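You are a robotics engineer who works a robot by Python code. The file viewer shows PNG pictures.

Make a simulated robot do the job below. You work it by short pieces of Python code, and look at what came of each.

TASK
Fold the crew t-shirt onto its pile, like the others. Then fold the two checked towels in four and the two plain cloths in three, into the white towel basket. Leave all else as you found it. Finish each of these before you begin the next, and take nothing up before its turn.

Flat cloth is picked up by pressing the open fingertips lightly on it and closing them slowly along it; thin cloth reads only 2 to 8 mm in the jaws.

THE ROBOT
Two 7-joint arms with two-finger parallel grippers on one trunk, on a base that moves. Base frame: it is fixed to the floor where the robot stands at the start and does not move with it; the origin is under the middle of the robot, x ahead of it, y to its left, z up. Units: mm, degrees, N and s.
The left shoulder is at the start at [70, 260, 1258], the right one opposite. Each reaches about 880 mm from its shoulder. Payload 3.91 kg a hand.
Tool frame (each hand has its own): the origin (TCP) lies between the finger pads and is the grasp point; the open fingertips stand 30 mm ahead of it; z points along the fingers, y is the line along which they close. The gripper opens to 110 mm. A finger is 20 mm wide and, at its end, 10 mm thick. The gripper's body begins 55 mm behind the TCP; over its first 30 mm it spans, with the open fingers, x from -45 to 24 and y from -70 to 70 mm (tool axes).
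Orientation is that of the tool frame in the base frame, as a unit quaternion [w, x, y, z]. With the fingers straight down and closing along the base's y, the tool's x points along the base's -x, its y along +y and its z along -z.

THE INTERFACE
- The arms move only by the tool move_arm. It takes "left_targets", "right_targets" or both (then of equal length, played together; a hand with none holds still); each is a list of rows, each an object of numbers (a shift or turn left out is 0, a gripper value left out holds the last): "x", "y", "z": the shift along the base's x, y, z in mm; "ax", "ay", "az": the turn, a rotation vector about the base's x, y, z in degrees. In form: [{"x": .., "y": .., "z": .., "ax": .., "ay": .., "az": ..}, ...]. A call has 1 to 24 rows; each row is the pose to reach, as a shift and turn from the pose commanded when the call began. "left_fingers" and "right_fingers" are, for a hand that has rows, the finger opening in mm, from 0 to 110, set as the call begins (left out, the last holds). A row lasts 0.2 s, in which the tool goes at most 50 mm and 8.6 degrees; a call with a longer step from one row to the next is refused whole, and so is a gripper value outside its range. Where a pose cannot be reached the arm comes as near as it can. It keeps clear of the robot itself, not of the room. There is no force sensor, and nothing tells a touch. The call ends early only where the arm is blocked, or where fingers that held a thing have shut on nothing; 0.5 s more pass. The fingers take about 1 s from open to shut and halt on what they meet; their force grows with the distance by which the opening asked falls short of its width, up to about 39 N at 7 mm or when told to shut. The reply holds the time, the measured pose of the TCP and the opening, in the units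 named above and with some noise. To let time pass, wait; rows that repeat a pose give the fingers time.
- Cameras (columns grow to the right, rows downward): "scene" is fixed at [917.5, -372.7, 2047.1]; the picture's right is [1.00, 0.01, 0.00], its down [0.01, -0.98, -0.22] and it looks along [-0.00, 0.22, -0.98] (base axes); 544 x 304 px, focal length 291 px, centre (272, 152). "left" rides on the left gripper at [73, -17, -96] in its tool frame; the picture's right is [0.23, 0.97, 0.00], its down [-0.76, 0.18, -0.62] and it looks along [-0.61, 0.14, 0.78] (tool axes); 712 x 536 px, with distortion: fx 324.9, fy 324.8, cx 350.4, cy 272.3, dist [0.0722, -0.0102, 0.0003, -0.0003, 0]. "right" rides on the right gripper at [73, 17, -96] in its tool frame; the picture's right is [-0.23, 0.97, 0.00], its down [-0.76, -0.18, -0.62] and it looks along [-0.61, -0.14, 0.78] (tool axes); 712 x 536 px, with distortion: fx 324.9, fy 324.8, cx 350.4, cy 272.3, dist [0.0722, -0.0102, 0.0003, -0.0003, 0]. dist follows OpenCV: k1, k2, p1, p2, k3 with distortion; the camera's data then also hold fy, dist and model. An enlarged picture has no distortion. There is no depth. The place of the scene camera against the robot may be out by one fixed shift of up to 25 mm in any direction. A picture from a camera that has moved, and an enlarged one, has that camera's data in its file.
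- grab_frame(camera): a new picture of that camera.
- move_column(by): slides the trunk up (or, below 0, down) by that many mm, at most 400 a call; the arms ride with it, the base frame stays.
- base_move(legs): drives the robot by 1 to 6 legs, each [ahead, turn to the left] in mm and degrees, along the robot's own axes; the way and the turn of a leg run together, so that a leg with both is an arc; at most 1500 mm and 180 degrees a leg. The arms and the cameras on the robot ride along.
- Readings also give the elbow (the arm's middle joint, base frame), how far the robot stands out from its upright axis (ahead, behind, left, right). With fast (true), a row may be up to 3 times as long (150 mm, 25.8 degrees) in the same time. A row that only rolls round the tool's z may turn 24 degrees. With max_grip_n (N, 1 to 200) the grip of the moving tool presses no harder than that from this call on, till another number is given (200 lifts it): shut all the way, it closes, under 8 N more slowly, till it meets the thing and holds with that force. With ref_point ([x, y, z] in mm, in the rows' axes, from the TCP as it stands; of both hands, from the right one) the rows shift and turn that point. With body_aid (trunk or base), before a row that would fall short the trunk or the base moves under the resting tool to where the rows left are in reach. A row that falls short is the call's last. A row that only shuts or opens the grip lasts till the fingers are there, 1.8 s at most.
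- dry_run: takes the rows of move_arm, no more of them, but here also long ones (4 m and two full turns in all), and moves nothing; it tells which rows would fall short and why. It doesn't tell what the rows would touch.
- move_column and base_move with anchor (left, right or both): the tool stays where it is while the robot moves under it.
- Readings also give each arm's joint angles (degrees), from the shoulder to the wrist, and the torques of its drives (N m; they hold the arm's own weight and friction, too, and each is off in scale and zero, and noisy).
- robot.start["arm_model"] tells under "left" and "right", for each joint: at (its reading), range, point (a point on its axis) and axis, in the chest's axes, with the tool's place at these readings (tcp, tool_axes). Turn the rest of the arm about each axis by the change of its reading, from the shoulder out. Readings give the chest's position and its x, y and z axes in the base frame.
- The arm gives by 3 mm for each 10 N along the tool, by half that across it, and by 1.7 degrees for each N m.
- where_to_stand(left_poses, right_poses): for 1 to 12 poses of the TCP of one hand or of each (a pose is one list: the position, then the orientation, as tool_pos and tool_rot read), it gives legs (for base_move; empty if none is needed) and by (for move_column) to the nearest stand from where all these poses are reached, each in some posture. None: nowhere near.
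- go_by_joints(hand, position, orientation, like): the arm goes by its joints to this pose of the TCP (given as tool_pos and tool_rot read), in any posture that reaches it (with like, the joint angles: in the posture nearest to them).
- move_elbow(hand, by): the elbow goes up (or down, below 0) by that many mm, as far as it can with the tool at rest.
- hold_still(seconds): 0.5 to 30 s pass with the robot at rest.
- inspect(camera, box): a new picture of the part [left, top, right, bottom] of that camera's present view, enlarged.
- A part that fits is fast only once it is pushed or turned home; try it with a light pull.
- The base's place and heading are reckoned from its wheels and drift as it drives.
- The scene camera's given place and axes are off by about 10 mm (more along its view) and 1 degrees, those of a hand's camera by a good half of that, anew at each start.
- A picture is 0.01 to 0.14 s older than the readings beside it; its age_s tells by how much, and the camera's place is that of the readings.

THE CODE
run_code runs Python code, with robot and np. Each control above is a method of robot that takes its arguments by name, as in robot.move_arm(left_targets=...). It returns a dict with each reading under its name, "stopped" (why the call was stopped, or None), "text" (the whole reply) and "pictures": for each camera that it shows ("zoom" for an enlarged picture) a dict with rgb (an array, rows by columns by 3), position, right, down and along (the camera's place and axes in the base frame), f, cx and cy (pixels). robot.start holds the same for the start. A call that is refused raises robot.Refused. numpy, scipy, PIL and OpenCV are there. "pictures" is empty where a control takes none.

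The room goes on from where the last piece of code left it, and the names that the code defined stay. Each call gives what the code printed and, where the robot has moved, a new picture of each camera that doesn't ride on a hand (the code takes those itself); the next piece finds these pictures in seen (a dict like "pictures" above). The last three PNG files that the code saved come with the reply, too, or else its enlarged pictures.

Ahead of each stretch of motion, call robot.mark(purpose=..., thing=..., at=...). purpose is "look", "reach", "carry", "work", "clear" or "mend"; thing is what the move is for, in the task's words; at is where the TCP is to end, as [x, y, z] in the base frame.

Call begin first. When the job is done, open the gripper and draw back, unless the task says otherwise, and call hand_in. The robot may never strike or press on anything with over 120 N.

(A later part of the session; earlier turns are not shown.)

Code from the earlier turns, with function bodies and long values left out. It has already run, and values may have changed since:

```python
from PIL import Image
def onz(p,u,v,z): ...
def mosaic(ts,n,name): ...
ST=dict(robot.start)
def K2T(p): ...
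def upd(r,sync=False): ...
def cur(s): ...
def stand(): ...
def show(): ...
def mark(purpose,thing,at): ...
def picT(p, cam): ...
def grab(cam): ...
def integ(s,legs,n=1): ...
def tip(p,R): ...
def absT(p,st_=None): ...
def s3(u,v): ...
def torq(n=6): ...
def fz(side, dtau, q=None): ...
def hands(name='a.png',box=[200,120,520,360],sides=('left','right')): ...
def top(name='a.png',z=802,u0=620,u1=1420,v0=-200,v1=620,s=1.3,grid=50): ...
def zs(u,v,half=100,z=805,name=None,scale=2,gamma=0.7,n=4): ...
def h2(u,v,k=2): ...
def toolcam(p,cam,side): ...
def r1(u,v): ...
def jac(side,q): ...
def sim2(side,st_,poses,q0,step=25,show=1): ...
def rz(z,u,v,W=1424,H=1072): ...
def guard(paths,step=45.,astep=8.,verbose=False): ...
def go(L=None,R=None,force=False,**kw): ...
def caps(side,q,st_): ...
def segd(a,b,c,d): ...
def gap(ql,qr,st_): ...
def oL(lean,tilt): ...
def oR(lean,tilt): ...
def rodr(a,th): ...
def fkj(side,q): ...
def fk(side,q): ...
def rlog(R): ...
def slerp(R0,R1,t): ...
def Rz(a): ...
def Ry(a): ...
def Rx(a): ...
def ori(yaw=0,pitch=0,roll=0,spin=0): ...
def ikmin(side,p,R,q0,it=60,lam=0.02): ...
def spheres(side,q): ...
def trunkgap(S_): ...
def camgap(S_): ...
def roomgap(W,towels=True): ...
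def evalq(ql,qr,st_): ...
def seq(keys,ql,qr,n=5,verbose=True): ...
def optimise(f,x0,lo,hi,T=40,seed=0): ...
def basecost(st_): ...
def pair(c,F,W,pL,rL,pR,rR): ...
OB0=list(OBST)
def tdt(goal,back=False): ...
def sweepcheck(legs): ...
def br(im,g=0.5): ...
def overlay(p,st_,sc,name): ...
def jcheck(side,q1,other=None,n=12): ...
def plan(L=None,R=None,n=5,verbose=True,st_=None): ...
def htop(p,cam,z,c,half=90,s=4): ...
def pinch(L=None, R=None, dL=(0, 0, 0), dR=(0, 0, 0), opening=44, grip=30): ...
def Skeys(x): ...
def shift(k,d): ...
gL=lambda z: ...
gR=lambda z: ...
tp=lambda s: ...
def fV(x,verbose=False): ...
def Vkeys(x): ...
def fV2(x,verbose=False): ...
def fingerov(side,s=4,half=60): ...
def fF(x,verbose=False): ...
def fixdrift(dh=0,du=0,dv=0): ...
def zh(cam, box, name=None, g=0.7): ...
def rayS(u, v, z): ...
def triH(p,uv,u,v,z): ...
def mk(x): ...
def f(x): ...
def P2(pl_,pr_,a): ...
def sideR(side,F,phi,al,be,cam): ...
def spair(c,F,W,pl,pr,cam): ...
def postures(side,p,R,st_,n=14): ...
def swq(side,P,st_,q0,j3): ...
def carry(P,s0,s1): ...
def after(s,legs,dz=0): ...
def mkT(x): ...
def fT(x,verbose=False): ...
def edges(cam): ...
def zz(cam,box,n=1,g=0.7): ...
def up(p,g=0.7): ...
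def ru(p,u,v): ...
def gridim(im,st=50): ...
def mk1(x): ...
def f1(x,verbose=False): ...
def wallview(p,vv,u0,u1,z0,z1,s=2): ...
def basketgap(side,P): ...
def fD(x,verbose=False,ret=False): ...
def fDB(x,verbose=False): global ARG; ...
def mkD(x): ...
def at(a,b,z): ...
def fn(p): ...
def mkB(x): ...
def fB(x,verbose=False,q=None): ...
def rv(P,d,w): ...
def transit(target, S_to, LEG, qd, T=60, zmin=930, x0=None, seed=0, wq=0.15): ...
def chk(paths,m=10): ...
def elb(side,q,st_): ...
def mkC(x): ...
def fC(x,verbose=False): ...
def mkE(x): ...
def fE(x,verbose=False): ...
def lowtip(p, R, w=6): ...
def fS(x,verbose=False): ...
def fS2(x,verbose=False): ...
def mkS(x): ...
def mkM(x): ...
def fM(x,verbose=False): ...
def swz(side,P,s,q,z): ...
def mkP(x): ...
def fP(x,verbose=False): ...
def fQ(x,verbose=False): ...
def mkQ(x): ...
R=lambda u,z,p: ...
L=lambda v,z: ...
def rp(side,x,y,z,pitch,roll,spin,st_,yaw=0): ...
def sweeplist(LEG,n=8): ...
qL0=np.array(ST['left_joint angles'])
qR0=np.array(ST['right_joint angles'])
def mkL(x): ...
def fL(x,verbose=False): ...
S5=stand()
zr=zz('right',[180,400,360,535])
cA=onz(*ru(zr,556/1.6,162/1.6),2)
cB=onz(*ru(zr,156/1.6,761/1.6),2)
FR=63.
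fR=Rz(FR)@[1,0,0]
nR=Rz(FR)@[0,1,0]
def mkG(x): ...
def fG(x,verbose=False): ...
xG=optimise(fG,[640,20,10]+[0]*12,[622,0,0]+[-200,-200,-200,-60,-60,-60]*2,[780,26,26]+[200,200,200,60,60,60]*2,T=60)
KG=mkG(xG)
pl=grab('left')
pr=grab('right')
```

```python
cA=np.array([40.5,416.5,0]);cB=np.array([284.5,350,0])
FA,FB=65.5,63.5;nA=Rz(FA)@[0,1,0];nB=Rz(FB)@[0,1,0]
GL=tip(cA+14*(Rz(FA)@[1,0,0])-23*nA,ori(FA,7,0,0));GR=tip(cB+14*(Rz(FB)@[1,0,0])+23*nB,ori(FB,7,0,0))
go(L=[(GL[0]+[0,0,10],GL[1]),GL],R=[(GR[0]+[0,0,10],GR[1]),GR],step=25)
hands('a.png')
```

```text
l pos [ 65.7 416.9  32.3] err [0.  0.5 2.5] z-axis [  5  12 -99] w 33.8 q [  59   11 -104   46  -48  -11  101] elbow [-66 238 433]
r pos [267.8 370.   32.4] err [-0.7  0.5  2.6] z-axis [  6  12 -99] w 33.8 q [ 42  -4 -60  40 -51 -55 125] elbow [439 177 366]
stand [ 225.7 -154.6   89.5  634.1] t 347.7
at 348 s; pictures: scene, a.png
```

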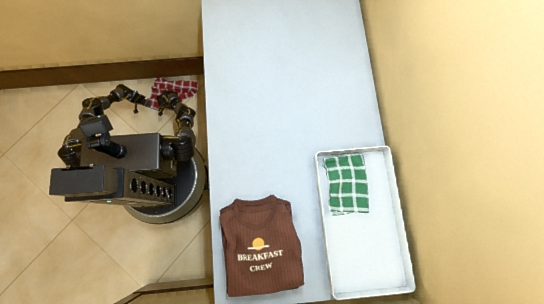

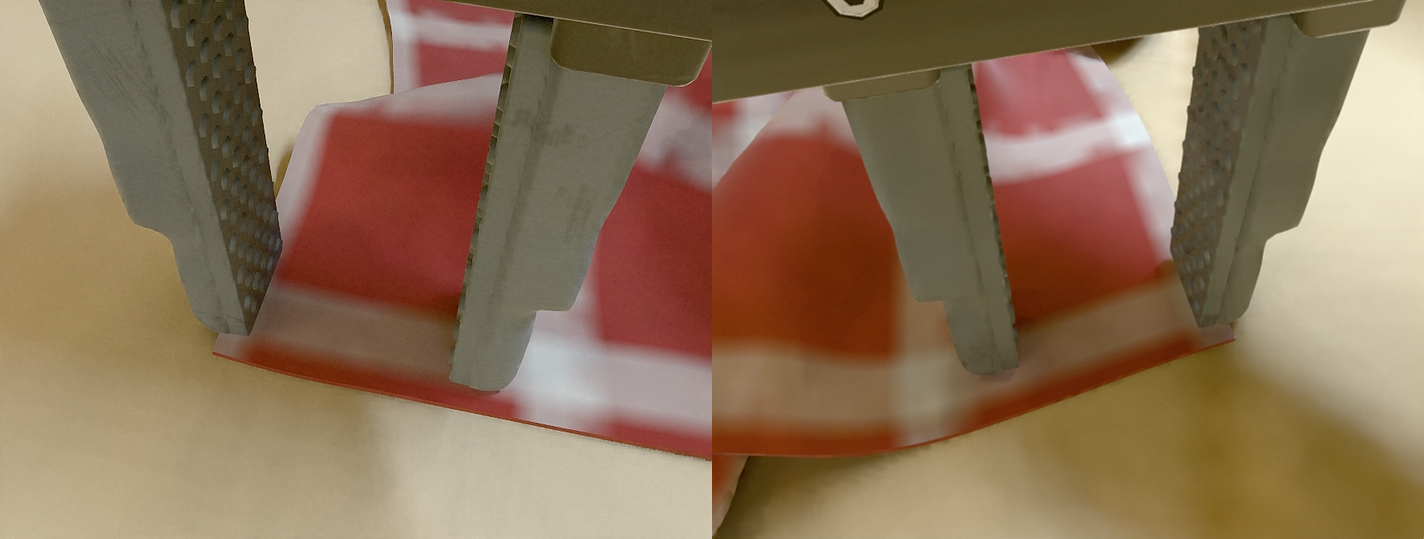

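```python
pinch(True,True,-nA*14,nB*14,opening=34,grip=30)
hands('a.png')
```

```text
l pos [ 78.4 411.2  32.4] err [-0.   0.6  2.6] z-axis [  5  12 -99] w 1.8 q [  59   10 -104   48  -48  -13  102] elbow [-62 237 431]
r pos [255.6 377.1  32.4] err [-0.4  1.3  2.6] z-axis [  5  12 -99] w 2.1 q [ 43  -7 -60  35 -48 -54 122] elbow [421 180 374]
stand [ 225.7 -154.6   89.5  633.8] t 351.2
at 351 s; pictures: scene, a.png
```

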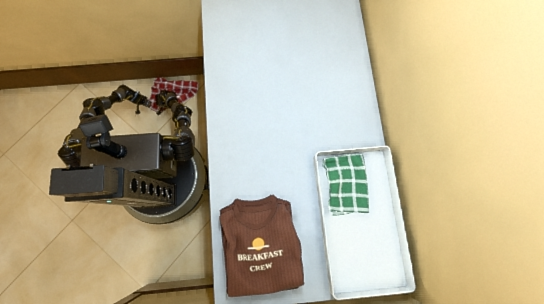

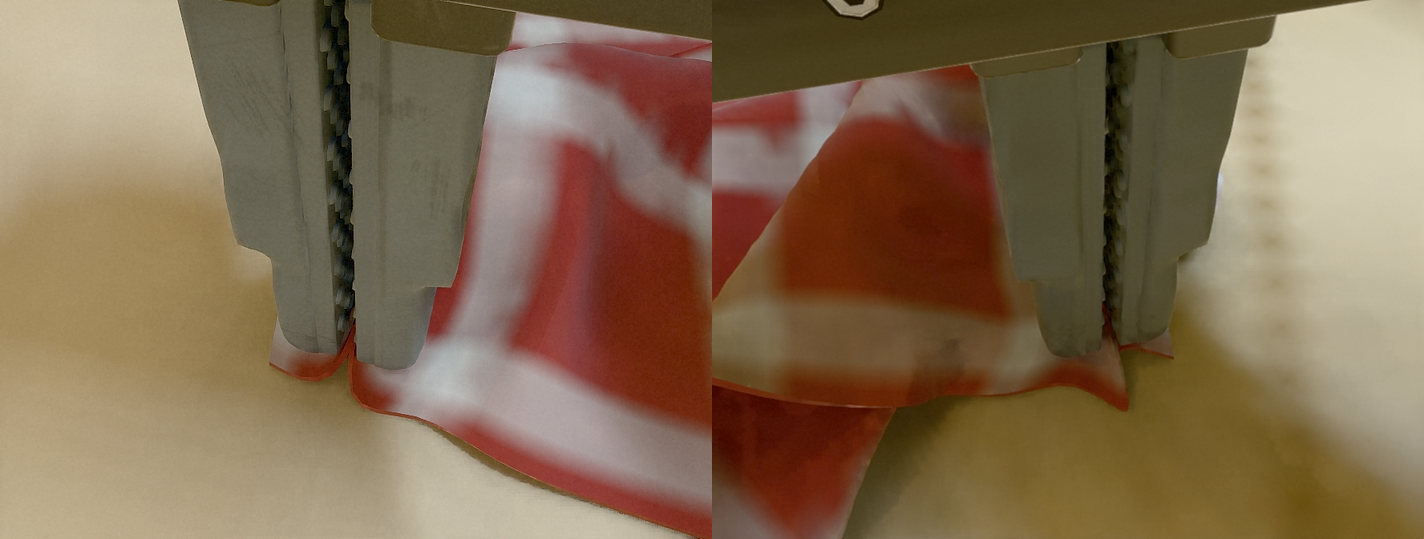

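```python
OBST=[OB0[1],([835,-540,850],[150,180,45])]
S6=stand();qL0=np.array(ST['left_joint angles']);qR0=np.array(ST['right_joint angles']);WG=266.;HG=452.
def dpair(c,F,W,pL,rL,pR,rR):
    n=Rz(F)@[0,1,0];c=np.array(c,float)
    return tip(c+n*W/2,ori(F,pL,rL,0)),tip(c-n*W/2,ori(F,pR,rR,0))
ZC=1421.
def mkR(x):
    s7=np.r_[S6[:3],ZC];s2=np.array([x[0],x[1],x[2],ZC]);F1,uc,v0=x[3:6];f=Rz(F1)@[1,0,0];o=np.array([uc,v0,0])
    A=dpair((x[6],x[7],x[8]),x[9],WG,*x[10:14])
    H=dpair(o-f*45+[0,0,838+HG],F1,WG,*x[14:18])
    return [(S6,cur('left'),cur('right')),(S6,*A),(s7,*(carry(P,S6,s7) for P in A)),(s7,*(carry(P,s2,s7) for P in H)),(s2,*H),
      (s2,*dpair(o+f*225+[0,0,1010],F1,WG,*x[18:22])),(s2,*dpair(o-f*5+[0,0,808],F1,WG,*x[22:26]))]
def fR_(x,verbose=False,ret=False):
    K=mkR(x);c,o1=seq(K[:2],qL0,qR0,n=4,verbose=verbose);c2,o2=seq(K[2:4],*o1[-1],n=6,verbose=verbose);c3,o3=seq(K[4:],*o2[-1],n=5,verbose=verbose);out=o1+o2+o3
    c+=c2+c3+basecost(K[-1][0])
    eR=elb('right',o1[-1][1],S6);c+=0.5*max(0,eR[0]-555)
    c+=0.1*np.maximum(0,x[[10,12,14,16,18,20]]).sum()+0.03*np.abs(x[[11,13,15,17,19,21]]).sum()+0.3*(abs(x[22]-7)+abs(x[24]-7))+0.4*(abs(x[23])+abs(x[25]))
    c+=0.3*(max(0,x[11])+max(0,x[15])+max(0,x[19])+max(0,-x[13])+max(0,-x[17])+max(0,-x[21]))
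    F1,uc,v0=x[3:6];n=Rz(F1)@[0,1,0]
    c+=0.5*max(0,690-(uc-abs(n[0])*175))+max(0,45-basketgap('right',K[-1][2]))
    for ql,qr in out: c+=sum(3*max(0,-6-q[1]) for q in (ql,qr))
    if verbose: print('right elbow in the rise',np.round(eR))
    return (c,out) if ret else c
W3=150.;H3=328.;UF=1298.;VB=-346.
def mkB(x,F1,o):
    s3=np.array(x[:4]);s4=s3+[0,0,0,x[4]]
    f=Rz(F1)@[1,0,0];n=Rz(F1)@[0,1,0];F2=F1-90;c=np.array([o[0],o[1],0])+f*97-n*155
    P0=dpair(c+[0,0,860],F2,W3+30,x[5],0,x[6],0);P1=dpair(c+[0,0,802],F2,W3+30,x[5],0,x[6],0)
    Hh=dpair((x[7],x[8],885+H3),x[9],W3,*x[10:14]);B=dpair((UF+25,VB,850+H3-x[4]),0,W3,*x[14:18])
    return [(s3,*P0),(s3,*P1),(s3,*dpair(c+n*70+[0,0,1040],(F2+x[9])/2,W3,*x[26:30])),(s3,*Hh),(s3,*B),(s4,*(carry(P,s3,s4) for P in B)),
       (s4,*dpair((UF-175,VB,975),0,W3,*x[18:22])),(s4,*dpair((UF-18,VB,836),0,W3,*x[22:26]))]
def fB(x,F1,o,verbose=False):
    K=mkB(x,F1,o)
    q=swq('left',K[0][1],K[0][0],[60,15,-100,70,-40,-20,90],x[30]),swq('right',K[0][2],K[0][0],[40,5,-60,70,-30,-60,100],x[31])
    c,out=seq(K,*q,n=3,verbose=verbose)
    c+=basecost(K[0][0])+0.02*abs(x[4])+0.3*(abs(x[22]-x[5])+abs(x[24]-x[6]))+0.3*(abs(x[23])+abs(x[25]))+0.03*np.abs(x[[11,13,15,17,19,21,27,29]]).sum()
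    c+=0.2*(np.maximum(0,x[[11,15,19,27]]).sum()+np.maximum(0,-x[[13,17,21,29]]).sum())
    for ql,qr in out: c+=sum(3*max(0,-6-q[1]) for q in (ql,qr))
    g=[min(basketgap('left',k[1]),basketgap('right',k[2])) for k in (K[1],K[-2],K[-1])]
    c+=3*sum(max(0,15-a) for a in g)
    E=np.array([elb('right',a[1],k[0]) for a,k in zip(out,K)]);c+=0.4*np.maximum(0,-575-E[:,1]).sum()
    if verbose: print('basket gaps',np.round(g),np.round(E[:,1]))
    return c
loB=[450,-300,-60,1200,-220, 0,0, 1000,-70,-70]+[0,-45]*10+[-135,-135]
hiB=[640,100,30,1425,0, 28,28, 1300,200,10]+[85,45]*10+[0,0]
resB={}
for F1,o in ((40,(930,90)),(55,(900,80))):
    x0=np.array([610,-60,-20,1400,-120, 15,15, 1200,-50,-15, 50,-15,50,15, 55,-15,55,15, 30,-10,30,10, 25,0,25,0, 30,-10,30,10, -120,-70],float)
    resB[F1]=optimise(lambda x:fB(x,F1,o),x0,loB,hiB,T=90);print(np.round(resB[F1]).astype(int).tolist());fB(resB[F1],F1,o,True)
```

```text
evals 3387 cost 111.9
[640, 7, -8, 1415, -145, 28, 20, 1280, 40, -40, 75, -13, 56, 40, 83, -45, 75, 10, 38, -45, 57, 26, 29, -38, 22, -7, 27, -36, 17, 35, -131, -25]
[ 640    7   -8 1415] L [  67   32 -120   93  -18  -27   95] R [  20   -4  -62   84  -20 -102  122] {'gap': 51, 'trunk': 24, 'cam': 79, 'room': 108, 'lim': 13, 'j4': 83} err 0 jump 0
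[ 640    7   -8 1415] L [  61   28 -122   82  -12  -23   90] R [ 22  -4 -68  72 -18 -91 125] {'gap': 50, 'trunk': 24, 'cam': 83, 'room': 99, 'lim': 16, 'j4': 72} err 0 jump 4
[ 640    7   -8 1415] L [  85   53 -118  108  -28   18   98] R [  20    4  -67  125  -22 -100  123] {'gap': 86, 'trunk': 45, 'cam': 81, 'room': 44, 'lim': 15, 'j4': 94} err 0 jump 22
[ 640    7   -8 1415] L [  81   54 -104  104    7   -6   84] R [ 54   6 -63 111 -33 -91 113] {'gap': 124, 'trunk': 53, 'cam': 76, 'room': 39, 'lim': 13, 'j4': 103} err 0 jump 14
[ 640    7   -8 1415] L [ 84   3 -95  81   3 -41  93] R [ 45  33  -3  98 -59 -37  68] {'gap': 118, 'trunk': 67, 'cam': 81, 'room': 73, 'lim': 21, 'j4': 80} err 0 jump 30
[ 640    7   -8 1270] L [ 84   3 -95  81   3 -41  93] R [ 45  33  -3  98 -59 -37  68] {'gap': 124, 'trunk': 67, 'cam': 95, 'room': 78, 'lim': 25, 'j4': 80} err 0 jump 0
[ 640    7   -8 1270] L [ 59   1 -79  98 -33 -54 127] R [  7  44  14 112 -68 -12  73] {'gap': 131, 'trunk': 56, 'cam': 101, 'room': 52, 'lim': 15, 'j4': 90} err 0 jump 13
[ 640    7   -8 1270] L [ 61 -11 -81  41 -27 -17 113] R [ 49  25 -28  61 -68 -58  74] {'gap': 81, 'trunk': 32, 'cam': 86, 'room': 61, 'lim': 8, 'j4': 40} err 0 jump 26
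basket gaps [170.  91.  -0.] [-226. -225. -277. -315. -498. -498. -532. -443.]
evals 3283 cost 88.6
[595, 10, -9, 1370, -220, 26, 28, 1292, 68, -15, 43, -1, 73, 25, 72, -45, 64, 2, 34, -45, 11, 13, 26, -45, 28, 2, 0, -10, 59, 43, -128, -60]
[ 595   10   -9 1370] L [  70   40 -116  104  -28  -36  111] R [  27   -6  -68   84  -25 -102  116] {'gap': 50, 'trunk': 26, 'cam': 76, 'room': 65, 'lim': 12, 'j4': 84} err 0 jump 0
[ 595   10   -9 1370] L [  64   37 -117   95  -20  -33  104] R [ 29  -6 -75  74 -23 -92 121] {'gap': 50, 'trunk': 27, 'cam': 80, 'room': 71, 'lim': 15, 'j4': 73} err 0 jump 3
[ 595   10   -9 1370] L [  96   44 -108  122  -68    1  151] R [  72   -6 -122  124  -32 -103  163] {'gap': 79, 'trunk': 25, 'cam': 88, 'room': 64, 'lim': 8, 'j4': 96} err 0 jump 22
[ 595   10   -9 1370] L [ 106   39 -102  103  -61  -24  144] R [  94    5 -106   97  -29  -65  140] {'gap': 81, 'trunk': 65, 'cam': 97, 'room': 89, 'lim': 16, 'j4': 97} err 0 jump 13
[ 595   10   -9 1370] L [103   0 -93  67 -23 -24 124] R [114  44 -99  83 -44 -14 117] {'gap': 85, 'trunk': 61, 'cam': 110, 'room': 77, 'lim': 23, 'j4': 67} err 0 jump 20
[ 595   10   -9 1150] L [103   0 -93  67 -23 -24 124] R [114  44 -99  83 -44 -14 117] {'gap': 110, 'trunk': 61, 'cam': 110, 'room': 77, 'lim': 23, 'j4': 67} err 0 jump 0
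[ 595   10   -9 1150] L [ 88   1 -86  95 -49 -34 164] R [ 111   48 -105   88  -75   20  123] {'gap': 118, 'trunk': 63, 'cam': 96, 'room': 88, 'lim': 8, 'j4': 79} err 0 jump 13
[ 595   10   -9 1150] L [ 77  -7 -93  45 -30   0 135] R [  93   33 -109   67  -48   -1  116] {'gap': 109, 'trunk': 47, 'cam': 101, 'room': 92, 'lim': 16, 'j4': 44} err 0 jump 23
basket gaps [188.  91.  -0.] [-219. -219. -251. -319. -537. -537. -556. -491.]
at 351 s; pictures: none, as the robot has not moved
```

```python
def mk4(x):
    s4=np.array(x[:4])
    return [(s4,*dpair((UF+25,VB,850+H3),0,W3,*x[4:8])),(s4,*dpair((UF-175,VB,975),0,W3,*x[8:12])),(s4,*dpair((UF-18,VB,836),0,W3,*x[12:16]))]
def f4(x,verbose=False):
    K=mk4(x)
    q=swq('left',K[0][1],K[0][0],[80,5,-95,80,-20,-40,100],x[16]),swq('right',K[0][2],K[0][0],[60,25,-60,90,-50,-40,90],x[17])
    c,out=seq(K,*q,n=4,verbose=verbose)
    c+=basecost(K[0][0])+0.3*(max(0,x[12]-20)+max(0,x[14]-20))+0.3*(abs(x[13])+abs(x[15]))+0.03*np.abs(x[[5,7,9,11]]).sum()+0.2*(np.maximum(0,x[[5,9]]).sum()+np.maximum(0,-x[[7,11]]).sum())
    for ql,qr in out: c+=sum(3*max(0,-6-q[1]) for q in (ql,qr))
    g=[min(basketgap('left',k[1]),basketgap('right',k[2])) for k in K[1:]]
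    c+=3*sum(max(0,15-a) for a in g)
    E=np.array([elb('right',a[1],k[0]) for a,k in zip(out,K)]);c+=0.4*np.maximum(0,-590-E[:,1]).sum()
    if verbose: print('basket gaps',np.round(g),np.round(E[:,1]))
    return c
for vb in (-130,-200,-270):
    x0=np.array([625,vb,-5,1250, 60,-15,60,15, 35,-10,35,10, 25,-5,25,5, -95,-40],float)
    xx=optimise(f4,x0,[500,vb-.1,-40,1100]+[0,-45]*6+[-135,-135],[665,vb+.1,20,1425]+[85,45]*6+[20,20],T=25);print(np.round(xx).astype(int).tolist());f4(xx,True)
```

```text
evals 2221 cost 12.0
[632, -130, -15, 1343, 81, -11, 63, 4, 46, -5, 49, 19, 20, -11, 31, 4, -112, 19]
[ 632 -130  -15 1343] L [  84   15 -102  100  -11  -88  115] R [ 48  10 -20  95 -50 -62  63] {'gap': 55, 'trunk': 79, 'cam': 77, 'room': 80, 'lim': 26, 'j4': 94} err 0 jump 0
[ 632 -130  -15 1343] L [  43    7  -78  108   -6 -106   95] R [ 17  19  -6 113 -73 -45  74] {'gap': 56, 'trunk': 64, 'cam': 61, 'room': 53, 'lim': 8, 'j4': 101} err 0 jump 13
[ 632 -130  -15 1343] L [ 36  -6 -27  59 -17 -71  58] R [ 38   5 -28  58 -33 -53  42] {'gap': 50, 'trunk': 40, 'cam': 62, 'room': 54, 'lim': 16, 'j4': 57} err 0 jump 18
basket gaps [96. 15.] [-531. -549. -487.]
evals 1979 cost 11.5
[644, -200, -9, 1368, 82, -35, 75, 6, 37, -28, 28, -1, 19, -7, 19, 9, -6, 16]
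[ 644 -200   -9 1368] L [ 32  14 -37 107  -3 -43  36] R [ 31  10 -26 107  -6 -58  27] {'gap': 100, 'trunk': 75, 'cam': 63, 'room': 79, 'lim': 32, 'j4': 106} err 0 jump 0
[ 644 -200   -9 1368] L [  5   1 -29 119 -21 -77  53] R [   9   -6   -9  119  -27 -102   25] {'gap': 72, 'trunk': 31, 'cam': 11, 'room': 46, 'lim': 13, 'j4': 112} err 0 jump 13
[ 644 -200   -9 1368] L [ 33  -6 -29  59 -14 -71  52] R [ 33  -5  -4  58 -23 -71  18] {'gap': 51, 'trunk': 29, 'cam': 18, 'room': 53, 'lim': 16, 'j4': 57} err 0 jump 20
basket gaps [94. 19.] [-554. -440. -468.]
evals 2088 cost 12.6
[641, -270, -8, 1362, 54, -22, 82, 24, 22, -26, 45, 11, 19, -4, 24, 11, -102, 16]
[ 641 -270   -8 1362] L [ 84  29 -82 107 -56 -49 144] R [ 29   4 -13 103 -31 -40  32] {'gap': 117, 'trunk': 65, 'cam': 82, 'room': 59, 'lim': 27, 'j4': 102} err 0 jump 0
[ 641 -270   -8 1362] L [ 65  30 -87 120 -60 -43 163] R [  5   8 -23 123 -28 -76  45] {'gap': 97, 'trunk': 66, 'cam': 54, 'room': 35, 'lim': 8, 'j4': 111} err 0 jump 11
[ 641 -270   -8 1362] L [ 65   8 -94  58 -54 -29 139] R [ 31  -3 -16  61 -30 -64  37] {'gap': 50, 'trunk': 48, 'cam': 53, 'room': 37, 'lim': 13, 'j4': 57} err 0 jump 20
basket gaps [95. 22.] [-586. -588. -539.]
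at 351 s; pictures: none, as the robot has not moved
```

```python
W3=157.
def mkB(x,F1,o):
    s3=np.array(x[:4]);s4=after(s3,[(x[32],x[33])],x[4]);s3b=np.r_[s4[:3],s3[3]]
    f=Rz(F1)@[1,0,0];n=Rz(F1)@[0,1,0];F2=F1-90;c=np.array([o[0],o[1],0])+f*97-n*155
    P0=dpair(c+[0,0,860],F2,W3+28,x[5],0,x[6],0);P1=dpair(c+[0,0,802],F2,W3+28,x[5],0,x[6],0)
    Hh=dpair((x[7],x[8],890+H3),x[9],W3,*x[10:14]);B=dpair((UF+25,VB,max(890+H3,850+H3-x[4])),0,W3,*x[14:18])
    return [(s3,*P0),(s3,*P1),(s3,*dpair(c+n*70+[0,0,1040],(F2+x[9])/2,W3,*x[26:30])),(s3,*Hh),(s3b,*(carry(P,s3,s3b) for P in Hh)),(s3b,*B),(s4,*(carry(P,s3b,s4) for P in B)),
       (s4,*dpair((UF-175,VB,975),0,W3,*x[18:22])),(s4,*dpair((UF-18,VB,836),0,W3,*x[22:26]))]
def fB(x,F1,o,verbose=False):
    K=mkB(x,F1,o)
    q=swq('left',K[0][1],K[0][0],[50,10,-70,70,-20,-40,60],x[30]),swq('right',K[0][2],K[0][0],[30,0,-40,70,-30,-70,90],x[31])
    c,out=seq(K,*q,n=3,verbose=verbose)
    c+=basecost(K[0][0])+basecost(K[-1][0])+0.02*abs(x[4])+0.02*abs(x[32])+0.1*abs(x[33])+0.3*(abs(x[22]-x[5])+abs(x[24]-x[6]))+0.3*(abs(x[23])+abs(x[25]))+0.03*np.abs(x[[11,13,15,17,19,21,27,29]]).sum()
    c+=0.2*(np.maximum(0,x[[11,15,19,27]]).sum()+np.maximum(0,-x[[13,17,21,29]]).sum())
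    for ql,qr in out: c+=sum(3*max(0,-6-q[1]) for q in (ql,qr))
    g=[min(basketgap('left',k[1]),basketgap('right',k[2])) for k in (K[1],K[-2],K[-1])]
    c+=3*sum(max(0,15-a) for a in g)
    E=np.array([elb('right',a[1],k[0]) for a,k in zip(out,K)]);c+=0.4*np.maximum(0,-580-E[:,1]).sum()
    if verbose: print('basket gaps',np.round(g),np.round(E[:,1]))
    return c
loB=[400,-300,-70,1200,-160, 0,0, 800,-330,-70]+[0,-45]*10+[-135,-135,-50,-30]
hiB=[665,100,30,1425,0, 28,28, 1300,200,10]+[85,45]*10+[20,20,200,60]
for F1,o in ((35,(830,-70)),(50,(850,-60))):
    x0=np.array([570,-120,-30,1400,-50, 20,20, 1080,-120,-25, 65,-15,65,15, 78,-15,70,10, 40,-10,40,10, 20,-8,25,6, 45,-10,45,10, -80,-30, 70,15],float)
    resB[F1]=optimise(lambda x:fB(x,F1,o),x0,loB,hiB,T=100);print(np.round(resB[F1]).astype(int).tolist());fB(resB[F1],F1,o,True)
```

```text
evals 3251 cost 31.0
[511, -81, -15, 1387, -42, 28, 25, 1138, -165, -16, 62, -15, 59, 10, 85, -2, 76, 18, 39, -29, 49, 20, 28, -6, 25, 7, 43, -22, 29, 27, -75, -10, 122, 1]
[ 511  -81  -15 1387] L [ 42  31 -67  90 -47 -38  75] R [  23   -1  -63   88  -15 -105  115] {'gap': 55, 'trunk': 40, 'cam': 73, 'room': 91, 'lim': 9, 'j4': 88} err 0 jump 0
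[ 511  -81  -15 1387] L [ 39  29 -70  80 -36 -33  65] R [ 25  -1 -69  78 -14 -95 119] {'gap': 55, 'trunk': 41, 'cam': 77, 'room': 91, 'lim': 13, 'j4': 77} err 0 jump 3
[ 511  -81  -15 1387] L [ 36  58 -54 129 -42 -27  98] R [  16    2  -53  127  -19 -102   87] {'gap': 74, 'trunk': 51, 'cam': 59, 'room': 83, 'lim': 12, 'j4': 98} err 0 jump 20
[ 511  -81  -15 1387] L [ 64  40 -55 123 -64 -56 128] R [ 44   1 -41 112 -24 -94  64] {'gap': 77, 'trunk': 48, 'cam': 46, 'room': 97, 'lim': 11, 'j4': 111} err 0 jump 10
[ 629 -112  -14 1387] L [ 64  40 -55 123 -64 -56 128] R [ 44   1 -41 112 -24 -94  64] {'gap': 77, 'trunk': 56, 'cam': 49, 'room': 123, 'lim': 20, 'j4': 111} err 0 jump 0
[ 629 -112  -14 1387] L [ 80   3 -93  86 -42 -97 138] R [ 39   9  -2  92 -50 -39  42] {'gap': 66, 'trunk': 61, 'cam': 57, 'room': 80, 'lim': 18, 'j4': 85} err 0 jump 20
[ 629 -112  -14 1345] L [ 80   3 -93  86 -42 -97 138] R [ 39   9  -2  92 -50 -39  42] {'gap': 66, 'trunk': 67, 'cam': 86, 'room': 80, 'lim': 18, 'j4': 85} err 0 jump 0
[ 629 -112  -14 1345] L [ 40  14 -62 111 -49 -74 124] R [ 15  19   1 112 -76 -42  71] {'gap': 84, 'trunk': 74, 'cam': 88, 'room': 52, 'lim': 8, 'j4': 99} err 0 jump 13
[ 629 -112  -14 1345] L [ 53  -3 -67  48 -38 -55 110] R [ 43   7 -21  48 -44 -52  44] {'gap': 53, 'trunk': 47, 'cam': 76, 'room': 63, 'lim': 13, 'j4': 47} err 0 jump 27
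basket gaps [100.  94.  15.] [-360. -360. -374. -412. -436. -500. -500. -531. -479.]
evals 3302 cost 28.3
[554, -75, -19, 1415, -92, 28, 27, 1151, -151, -22, 67, -15, 58, 17, 77, -5, 75, 12, 52, -8, 51, 18, 27, -5, 36, 7, 45, -23, 33, 17, -61, -35, 75, 1]
[ 554  -75  -19 1415] L [ 24  40 -55 100 -38 -48  77] R [ 28  -4 -76  80 -13 -94 108] {'gap': 55, 'trunk': 32, 'cam': 79, 'room': 131, 'lim': 19, 'j4': 80} err 0 jump 0
[ 554  -75  -19 1415] L [ 22  37 -59  90 -25 -43  66] R [ 28  -6 -82  68 -10 -83 111] {'gap': 55, 'trunk': 27, 'cam': 82, 'room': 99, 'lim': 17, 'j4': 67} err 0 jump 4
[ 554  -75  -19 1415] L [ 11  69 -46 134 -20 -28  84] R [  28    0  -74  118  -15 -107   99] {'gap': 71, 'trunk': 43, 'cam': 62, 'room': 34, 'lim': 8, 'j4': 89} err 0 jump 21
[ 554  -75  -19 1415] L [ 44  48 -45 130 -39 -57  98] R [ 44   4 -51 115 -18 -92  70] {'gap': 89, 'trunk': 50, 'cam': 55, 'room': 64, 'lim': 8, 'j4': 115} err 0 jump 12
[ 625  -99  -17 1415] L [ 44  48 -45 130 -39 -57  98] R [ 44   4 -51 115 -18 -92  70] {'gap': 89, 'trunk': 60, 'cam': 56, 'room': 149, 'lim': 13, 'j4': 115} err 0 jump 0
[ 625  -99  -17 1415] L [ 76  11 -84  94 -15 -95 103] R [ 44   9 -11  90 -44 -43  44] {'gap': 60, 'trunk': 62, 'cam': 60, 'room': 80, 'lim': 20, 'j4': 90} err 0 jump 18
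[ 625  -99  -17 1324] L [ 76  11 -84  94 -15 -95 103] R [ 44   9 -11  90 -44 -43  44] {'gap': 60, 'trunk': 77, 'cam': 76, 'room': 80, 'lim': 20, 'j4': 90} err 0 jump 0
[ 625  -99  -17 1324] L [  49    7  -83  107  -11 -106  104] R [ 20  20  -5 111 -74 -42  72] {'gap': 66, 'trunk': 65, 'cam': 66, 'room': 44, 'lim': 8, 'j4': 99} err 0 jump 13
[ 625  -99  -17 1324] L [ 42  -3 -44  58 -17 -72  75] R [ 39   6 -23  56 -36 -46  37] {'gap': 51, 'trunk': 46, 'cam': 70, 'room': 46, 'lim': 19, 'j4': 55} err 0 jump 22
basket gaps [109.  96.  16.] [-349. -339. -372. -433. -450. -501. -501. -533. -473.]
at 351 s; pictures: none, as the robot has not moved
```

```python
x0=np.array([470,-260,35, 40,840,-65, 170,370,215,78, 5,-15,5,15, 20,-40,20,40, 15,-30,15,30, 7,0,7,0],float)
loR=[300,-330,0, 35,820,-80, 80,280,150,60]+[-15,-55]*8;hiR=[600,0,70, 50,870,-45, 300,430,300,95]+[60,55]*8
xR=optimise(fR_,x0,loR,hiR,T=150);print(np.round(xR).astype(int).tolist());fR_(xR,True)
```

```text
evals 6370 cost 27.1
[404, -301, 41, 40, 826, -50, 81, 430, 151, 90, 6, -6, 19, 32, 22, -55, 23, 55, 33, -19, 25, 15, 7, 0, 7, 0]
[ 226 -155   90  634] L [  58    9 -103   46  -48  -12  102] R [ 43  -6 -60  35 -48 -53 122] {'gap': 52, 'trunk': 37, 'cam': 109, 'room': 198, 'lim': 16, 'j4': 35} err 0 jump 0
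[ 226 -155   90  634] L [ 69  34 -90  74 -65 -12 126] R [ 45  13 -58  74 -51 -30 106] {'gap': 90, 'trunk': 52, 'cam': 109, 'room': 183, 'lim': 18, 'j4': 52} err 0 jump 17
[ 226 -155   90 1421] L [ 69  34 -90  74 -65 -12 126] R [ 45  13 -58  74 -51 -30 106] {'gap': 209, 'trunk': 80, 'cam': 109, 'room': 163, 'lim': 18, 'j4': 73} err 0 jump 0
[ 226 -155   90 1421] L [ 77  46 -63 135 -52  -5 164] R [ 45  64 -20 132 -65  18 147] {'gap': 231, 'trunk': 98, 'cam': 95, 'room': 162, 'lim': 8, 'j4': 90} err 0 jump 16
[ 404 -301   41 1421] L [ 77  46 -63 135 -52  -5 164] R [ 45  64 -20 132 -65  18 147] {'gap': 254, 'trunk': 143, 'cam': 95, 'room': 45, 'lim': 8, 'j4': 132} err 0 jump 0
[ 404 -301   41 1421] L [ 68  15 -84  67 -41 -25 116] R [ 58  27 -54  65 -62 -29 100] {'gap': 202, 'trunk': 88, 'cam': 103, 'room': 86, 'lim': 8, 'j4': 64} err 0 jump 18
[ 404 -301   41 1421] L [ 51   5 -89  64 -62 -38 137] R [ 37  27 -63  78 -66 -47 118] {'gap': 136, 'trunk': 62, 'cam': 108, 'room': 123, 'lim': 17, 'j4': 63} err 0 jump 6
right elbow in the rise [550. 188. 380.]
at 351 s; pictures: none, as the robot has not moved
```

```python
def legsR(x): return [[0,float(x[0])],[float(x[1]),float(x[2])]]
def fR2(x,verbose=False):
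    y=x.copy();tr=integ(S6[:3],legsR(x),5);y[:3]=tr[-1]
    c,out=fR_(y,verbose,True);a,b=spheres('left',out[3][0]),spheres('right',out[3][1])
    g=min(min(roomgap(absT(a,np.r_[t,ZC])),roomgap(absT(b,np.r_[t,ZC]))) for t in tr)
    if verbose: print('sweep',g,tr[-1])
    return c+max(0,60-g)
x0=xR.copy();x0[:3]=[-85,200,30];x0[3:6]=[37,840,-45];x0[6:10]=[140,400,170,80]
loR[:6]=[-130,0,-60,33,815,-75];hiR[:6]=[-30,400,90,50,900,0]
xR2=optimise(fR2,x0,loR,hiR,T=170);print(np.round(xR2).astype(int).tolist());fR2(xR2,True)
```

```text
evals 6048 cost 32.8
[-45, 73, -14, 33, 815, 0, 94, 430, 150, 95, 8, 0, 29, 12, 35, -55, 27, 46, 50, -26, 29, 4, 15, -1, 7, 0]
[ 226 -155   90  634] L [  58    9 -103   46  -48  -12  102] R [ 43  -6 -60  35 -48 -53 122] {'gap': 52, 'trunk': 37, 'cam': 109, 'room': 198, 'lim': 16, 'j4': 35} err 0 jump 0
[ 226 -155   90  634] L [ 68  32 -90  79 -69 -22 138] R [ 50  11 -70  78 -49 -49 111] {'gap': 77, 'trunk': 49, 'cam': 106, 'room': 194, 'lim': 14, 'j4': 50} err 0 jump 15
[ 226 -155   90 1421] L [ 68  32 -90  79 -69 -22 138] R [ 50  11 -70  78 -49 -49 111] {'gap': 163, 'trunk': 75, 'cam': 106, 'room': 171, 'lim': 14, 'j4': 77} err 0 jump 0
[ 226 -155   90 1421] L [ 77  28 -67 133 -55 -30 161] R [ 54  72 -28 117 -70  25 127] {'gap': 190, 'trunk': 97, 'cam': 92, 'room': 165, 'lim': 10, 'j4': 94} err 0 jump 16
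[ 283 -111   30 1421] L [ 77  28 -67 133 -55 -30 161] R [ 54  72 -28 117 -70  25 127] {'gap': 253, 'trunk': 115, 'cam': 92, 'room': 64, 'lim': 10, 'j4': 117} err 0 jump 0
[ 283 -111   30 1421] L [ 58   9 -82  64 -13 -31  95] R [ 63  29 -61  55 -56 -29  91] {'gap': 197, 'trunk': 74, 'cam': 102, 'room': 54, 'lim': 8, 'j4': 55} err 0 jump 19
[ 283 -111   30 1421] L [ 41  -6 -72  52 -47 -58 115] R [ 41  34 -65  69 -60 -35 102] {'gap': 138, 'trunk': 36, 'cam': 105, 'room': 119, 'lim': 17, 'j4': 52} err 0 jump 8
right elbow in the rise [532. 208. 399.]
sweep 64.19883511977274 [ 283.5 -110.6   30.5]
at 351 s; pictures: none, as the robot has not moved
```

```python
y=xR2.copy();y[:3]=integ(S6[:3],legsR(xR2),5)[-1];KR=mkR(y)
mark('carry','red checked towel',(KR[4][1][0]+KR[4][2][0])/2)
U=[(cur(s)[0]+[0,0,25],cur(s)[1]) for s in ('left','right')]
go(L=[U[0],KR[1][1]],R=[U[1],KR[1][2]],step=25,astep=6,max_grip_n=200)
hands('a.png',None)
```

```text
l pos [-38.6 414.1 180.1] err [-0.1 -0.2  0.4] z-axis [  0  14 -99] w 1.8 q [ 69  33 -92  80 -68 -20 139] elbow [-206  231  515]
r pos [234.1 428.3 175. ] err [ 0.3  0.2 -0.7] z-axis [-25  45 -86] w 2.1 q [ 50  10 -70  77 -48 -49 110] elbow [534 209 398]
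stand [ 225.7 -154.6   89.5  633.5] t 353.7
at 354 s; pictures: scene, a.png
```

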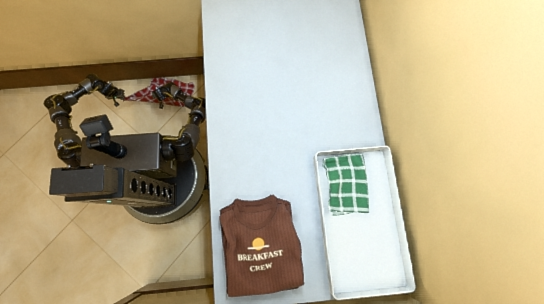

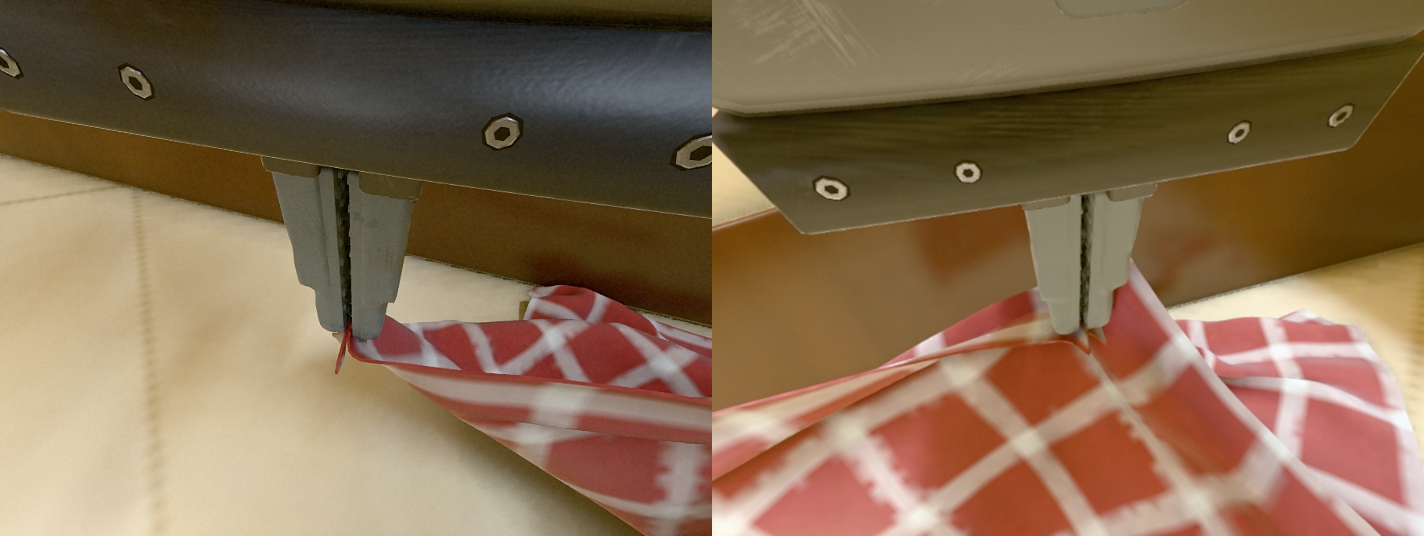

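```python
r=upd(robot.move_column(by=400.),True);show()
hands('b.png',None)
if ST['left_width']>0.8 and ST['right_width']>0.8 and not r.get('stopped'):
    r=upd(robot.move_column(by=385.),True);show()
hands('a.png',None)
```

```text
l pos [-38.9 414.7 578.5] err [0. 0. 0.] z-axis [  0  14 -99] w 1.8 q [ 70  33 -92  80 -68 -20 139] elbow [-206  231  914]
r pos [233.8 428.1 574.3] err [0. 0. 0.] z-axis [-25  45 -86] w 2.1 q [ 50  10 -70  77 -48 -49 111] elbow [533 210 799]
stand [ 225.7 -154.6   89.5 1032.6] t 359.3
l pos [-39.3 415.  963.2] err [0. 0. 0.] z-axis [  0  14 -99] w 1.8 q [ 69  33 -93  80 -67 -20 139] elbow [-206  231 1300]
r pos [234.2 428.2 959.1] err [0. 0. 0.] z-axis [-25  45 -86] w 2.1 q [ 50  10 -70  77 -48 -49 111] elbow [ 534  209 1184]
stand [ 225.7 -154.6   89.5 1418.6] t 365.3
at 366 s; pictures: scene, b.png, a.png
```

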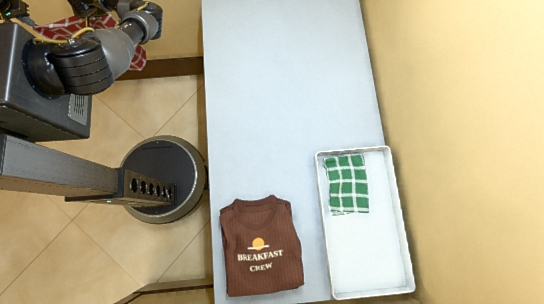

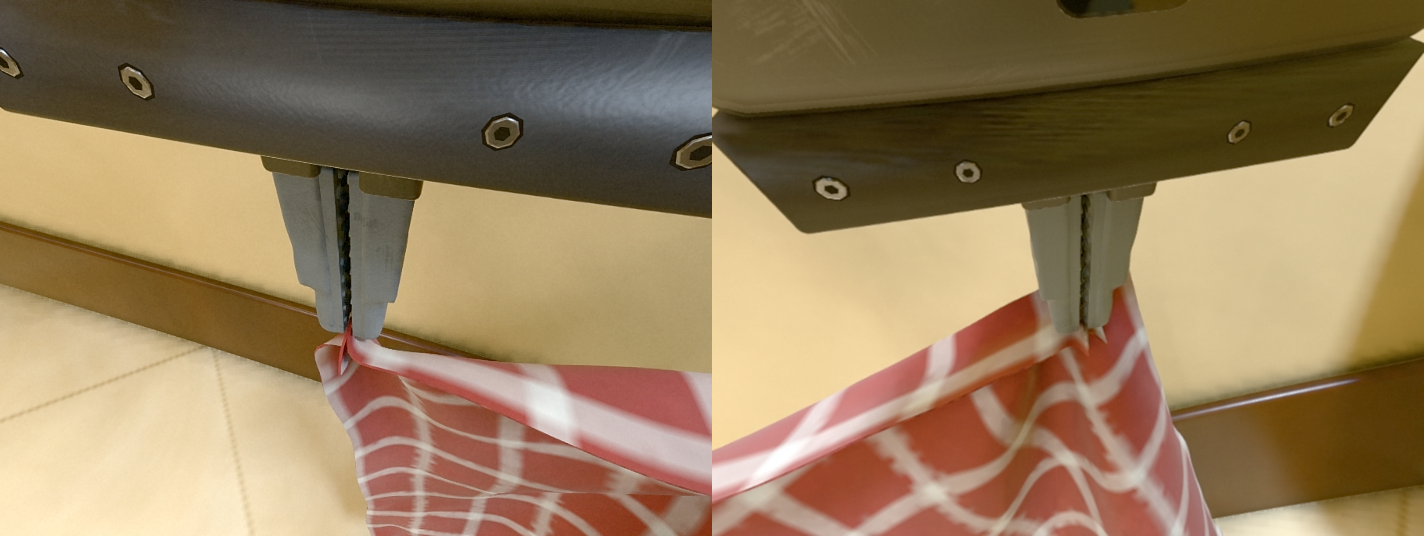

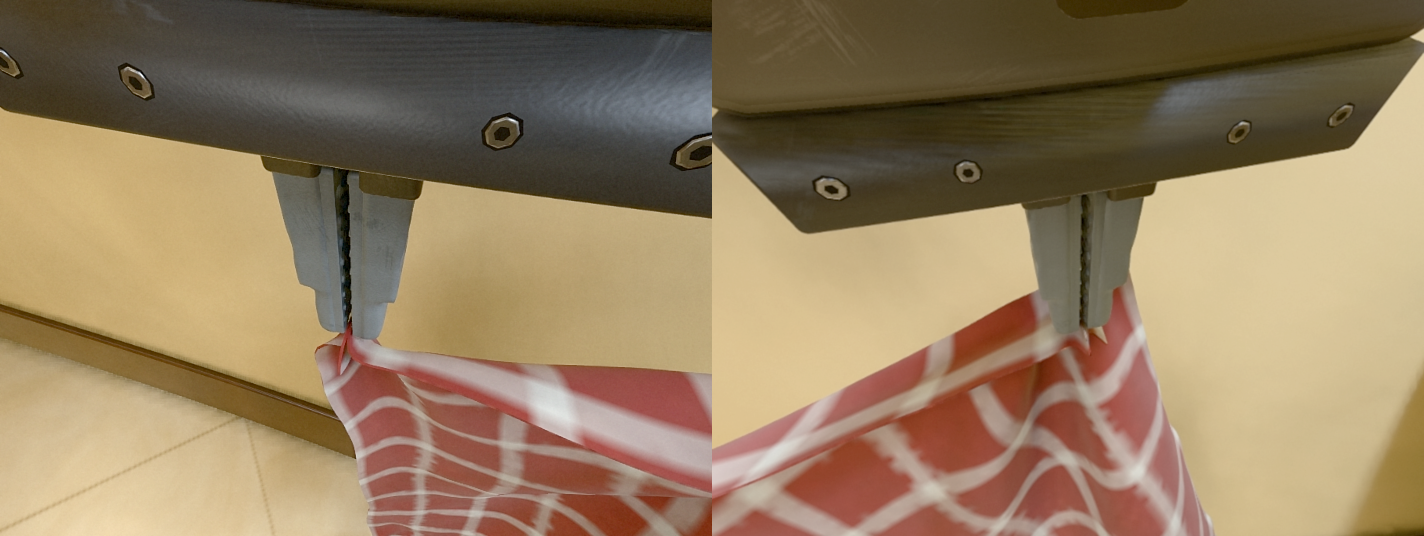

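```python
WG=273.;S7=stand()
KR=mkR(y);H=[carry(P,KR[4][0],np.r_[S7[:3],ZC]) for P in KR[4][1:]]
plan([H[0]],[H[1]])
go(L=[H[0]],R=[H[1]],step=35,astep=7)
LEG=[[0,-40.],[73,-19.]]
g,col=sweepcheck(LEG);assert g>45
r=upd(robot.base_move(legs=LEG),True);fixdrift(-1.3);show()
hands('a.png',None)
```

```text
[ 226 -155   90 1419] L [ 69  32 -93  80 -67 -20 139] R [ 50  11 -70  78 -48 -49 111] {'gap': 165, 'trunk': 76, 'cam': 106, 'room': 173, 'lim': 16, 'j4': 77} err 0 jump 0
[ 226 -155   90 1419] L [ 79  30 -69 133 -53 -29 161] R [ 55  73 -30 117 -69  26 127] {'gap': 198, 'trunk': 102, 'cam': 92, 'room': 167, 'lim': 10, 'j4': 97} err 0 jump 19
l pos [ 246.9  296.1 1305.6] err [ 1.3 -1.1  1.5] z-axis [ 80  36 -47] w 1.8 q [ 80  30 -69 134 -53 -29 163] elbow [-190  258 1369]
r pos [ 565.4  308.1 1310.3] err [ 0.7 -1.3  1.8] z-axis [-74  29 -61] w 2.1 q [ 59  74 -35 118 -66  26 129] elbow [ 851   28 1375]
stand [ 225.7 -154.6   89.5 1416.6] t 369.8
legs [[0, -40.0], [73, -19.0]] room gap 65 column u 325 end [ 281.3 -107.9   30.5]
l pos [ 682.   107.8 1305.3] err [0. 0. 0.] z-axis [ 72 -51 -47] w 1.6 q [ 80  30 -69 134 -53 -29 162] elbow [ 424  465 1368]
r pos [ 854.4 -160.2 1309.6] err [0. 0. 0.] z-axis [-13  78 -61] w 2.1 q [ 59  74 -35 118 -66  26 129] elbow [ 758 -550 1375]
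stand [ 286.  -114.9   30.1 1416.6] t 373.8
at 374 s; pictures: scene, a.png
```

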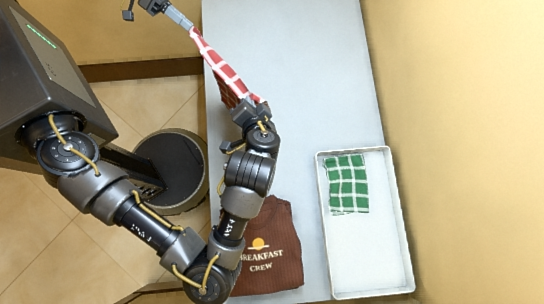

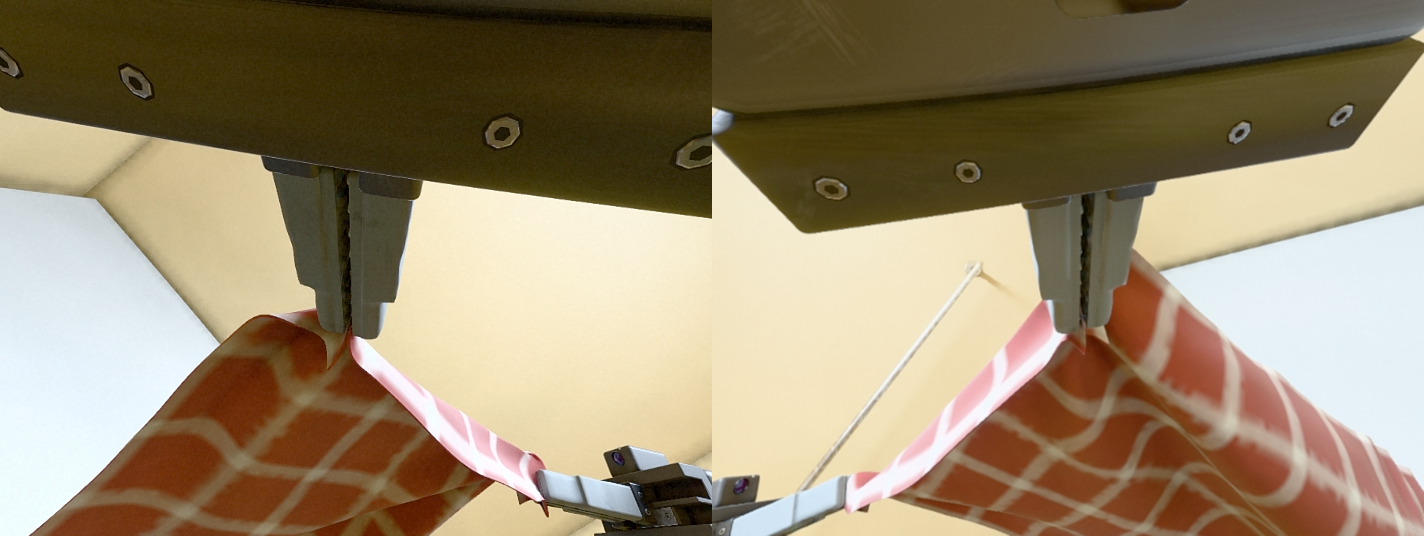

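```python
mosaic([fingerov('left',3,120),fingerov('right',3,120)],2,'c.png')
z=robot.inspect(camera='scene',box=[170,10,320,150])['pictures']['zoom'];Image.fromarray(br(z['rgb'])).resize((1088,608)).save('b.png')
hands('a.png',None)
```

```text
left mm per shown px 0.155
right mm per shown px 0.144
at 378 s; pictures: c.png, b.png, a.png
```

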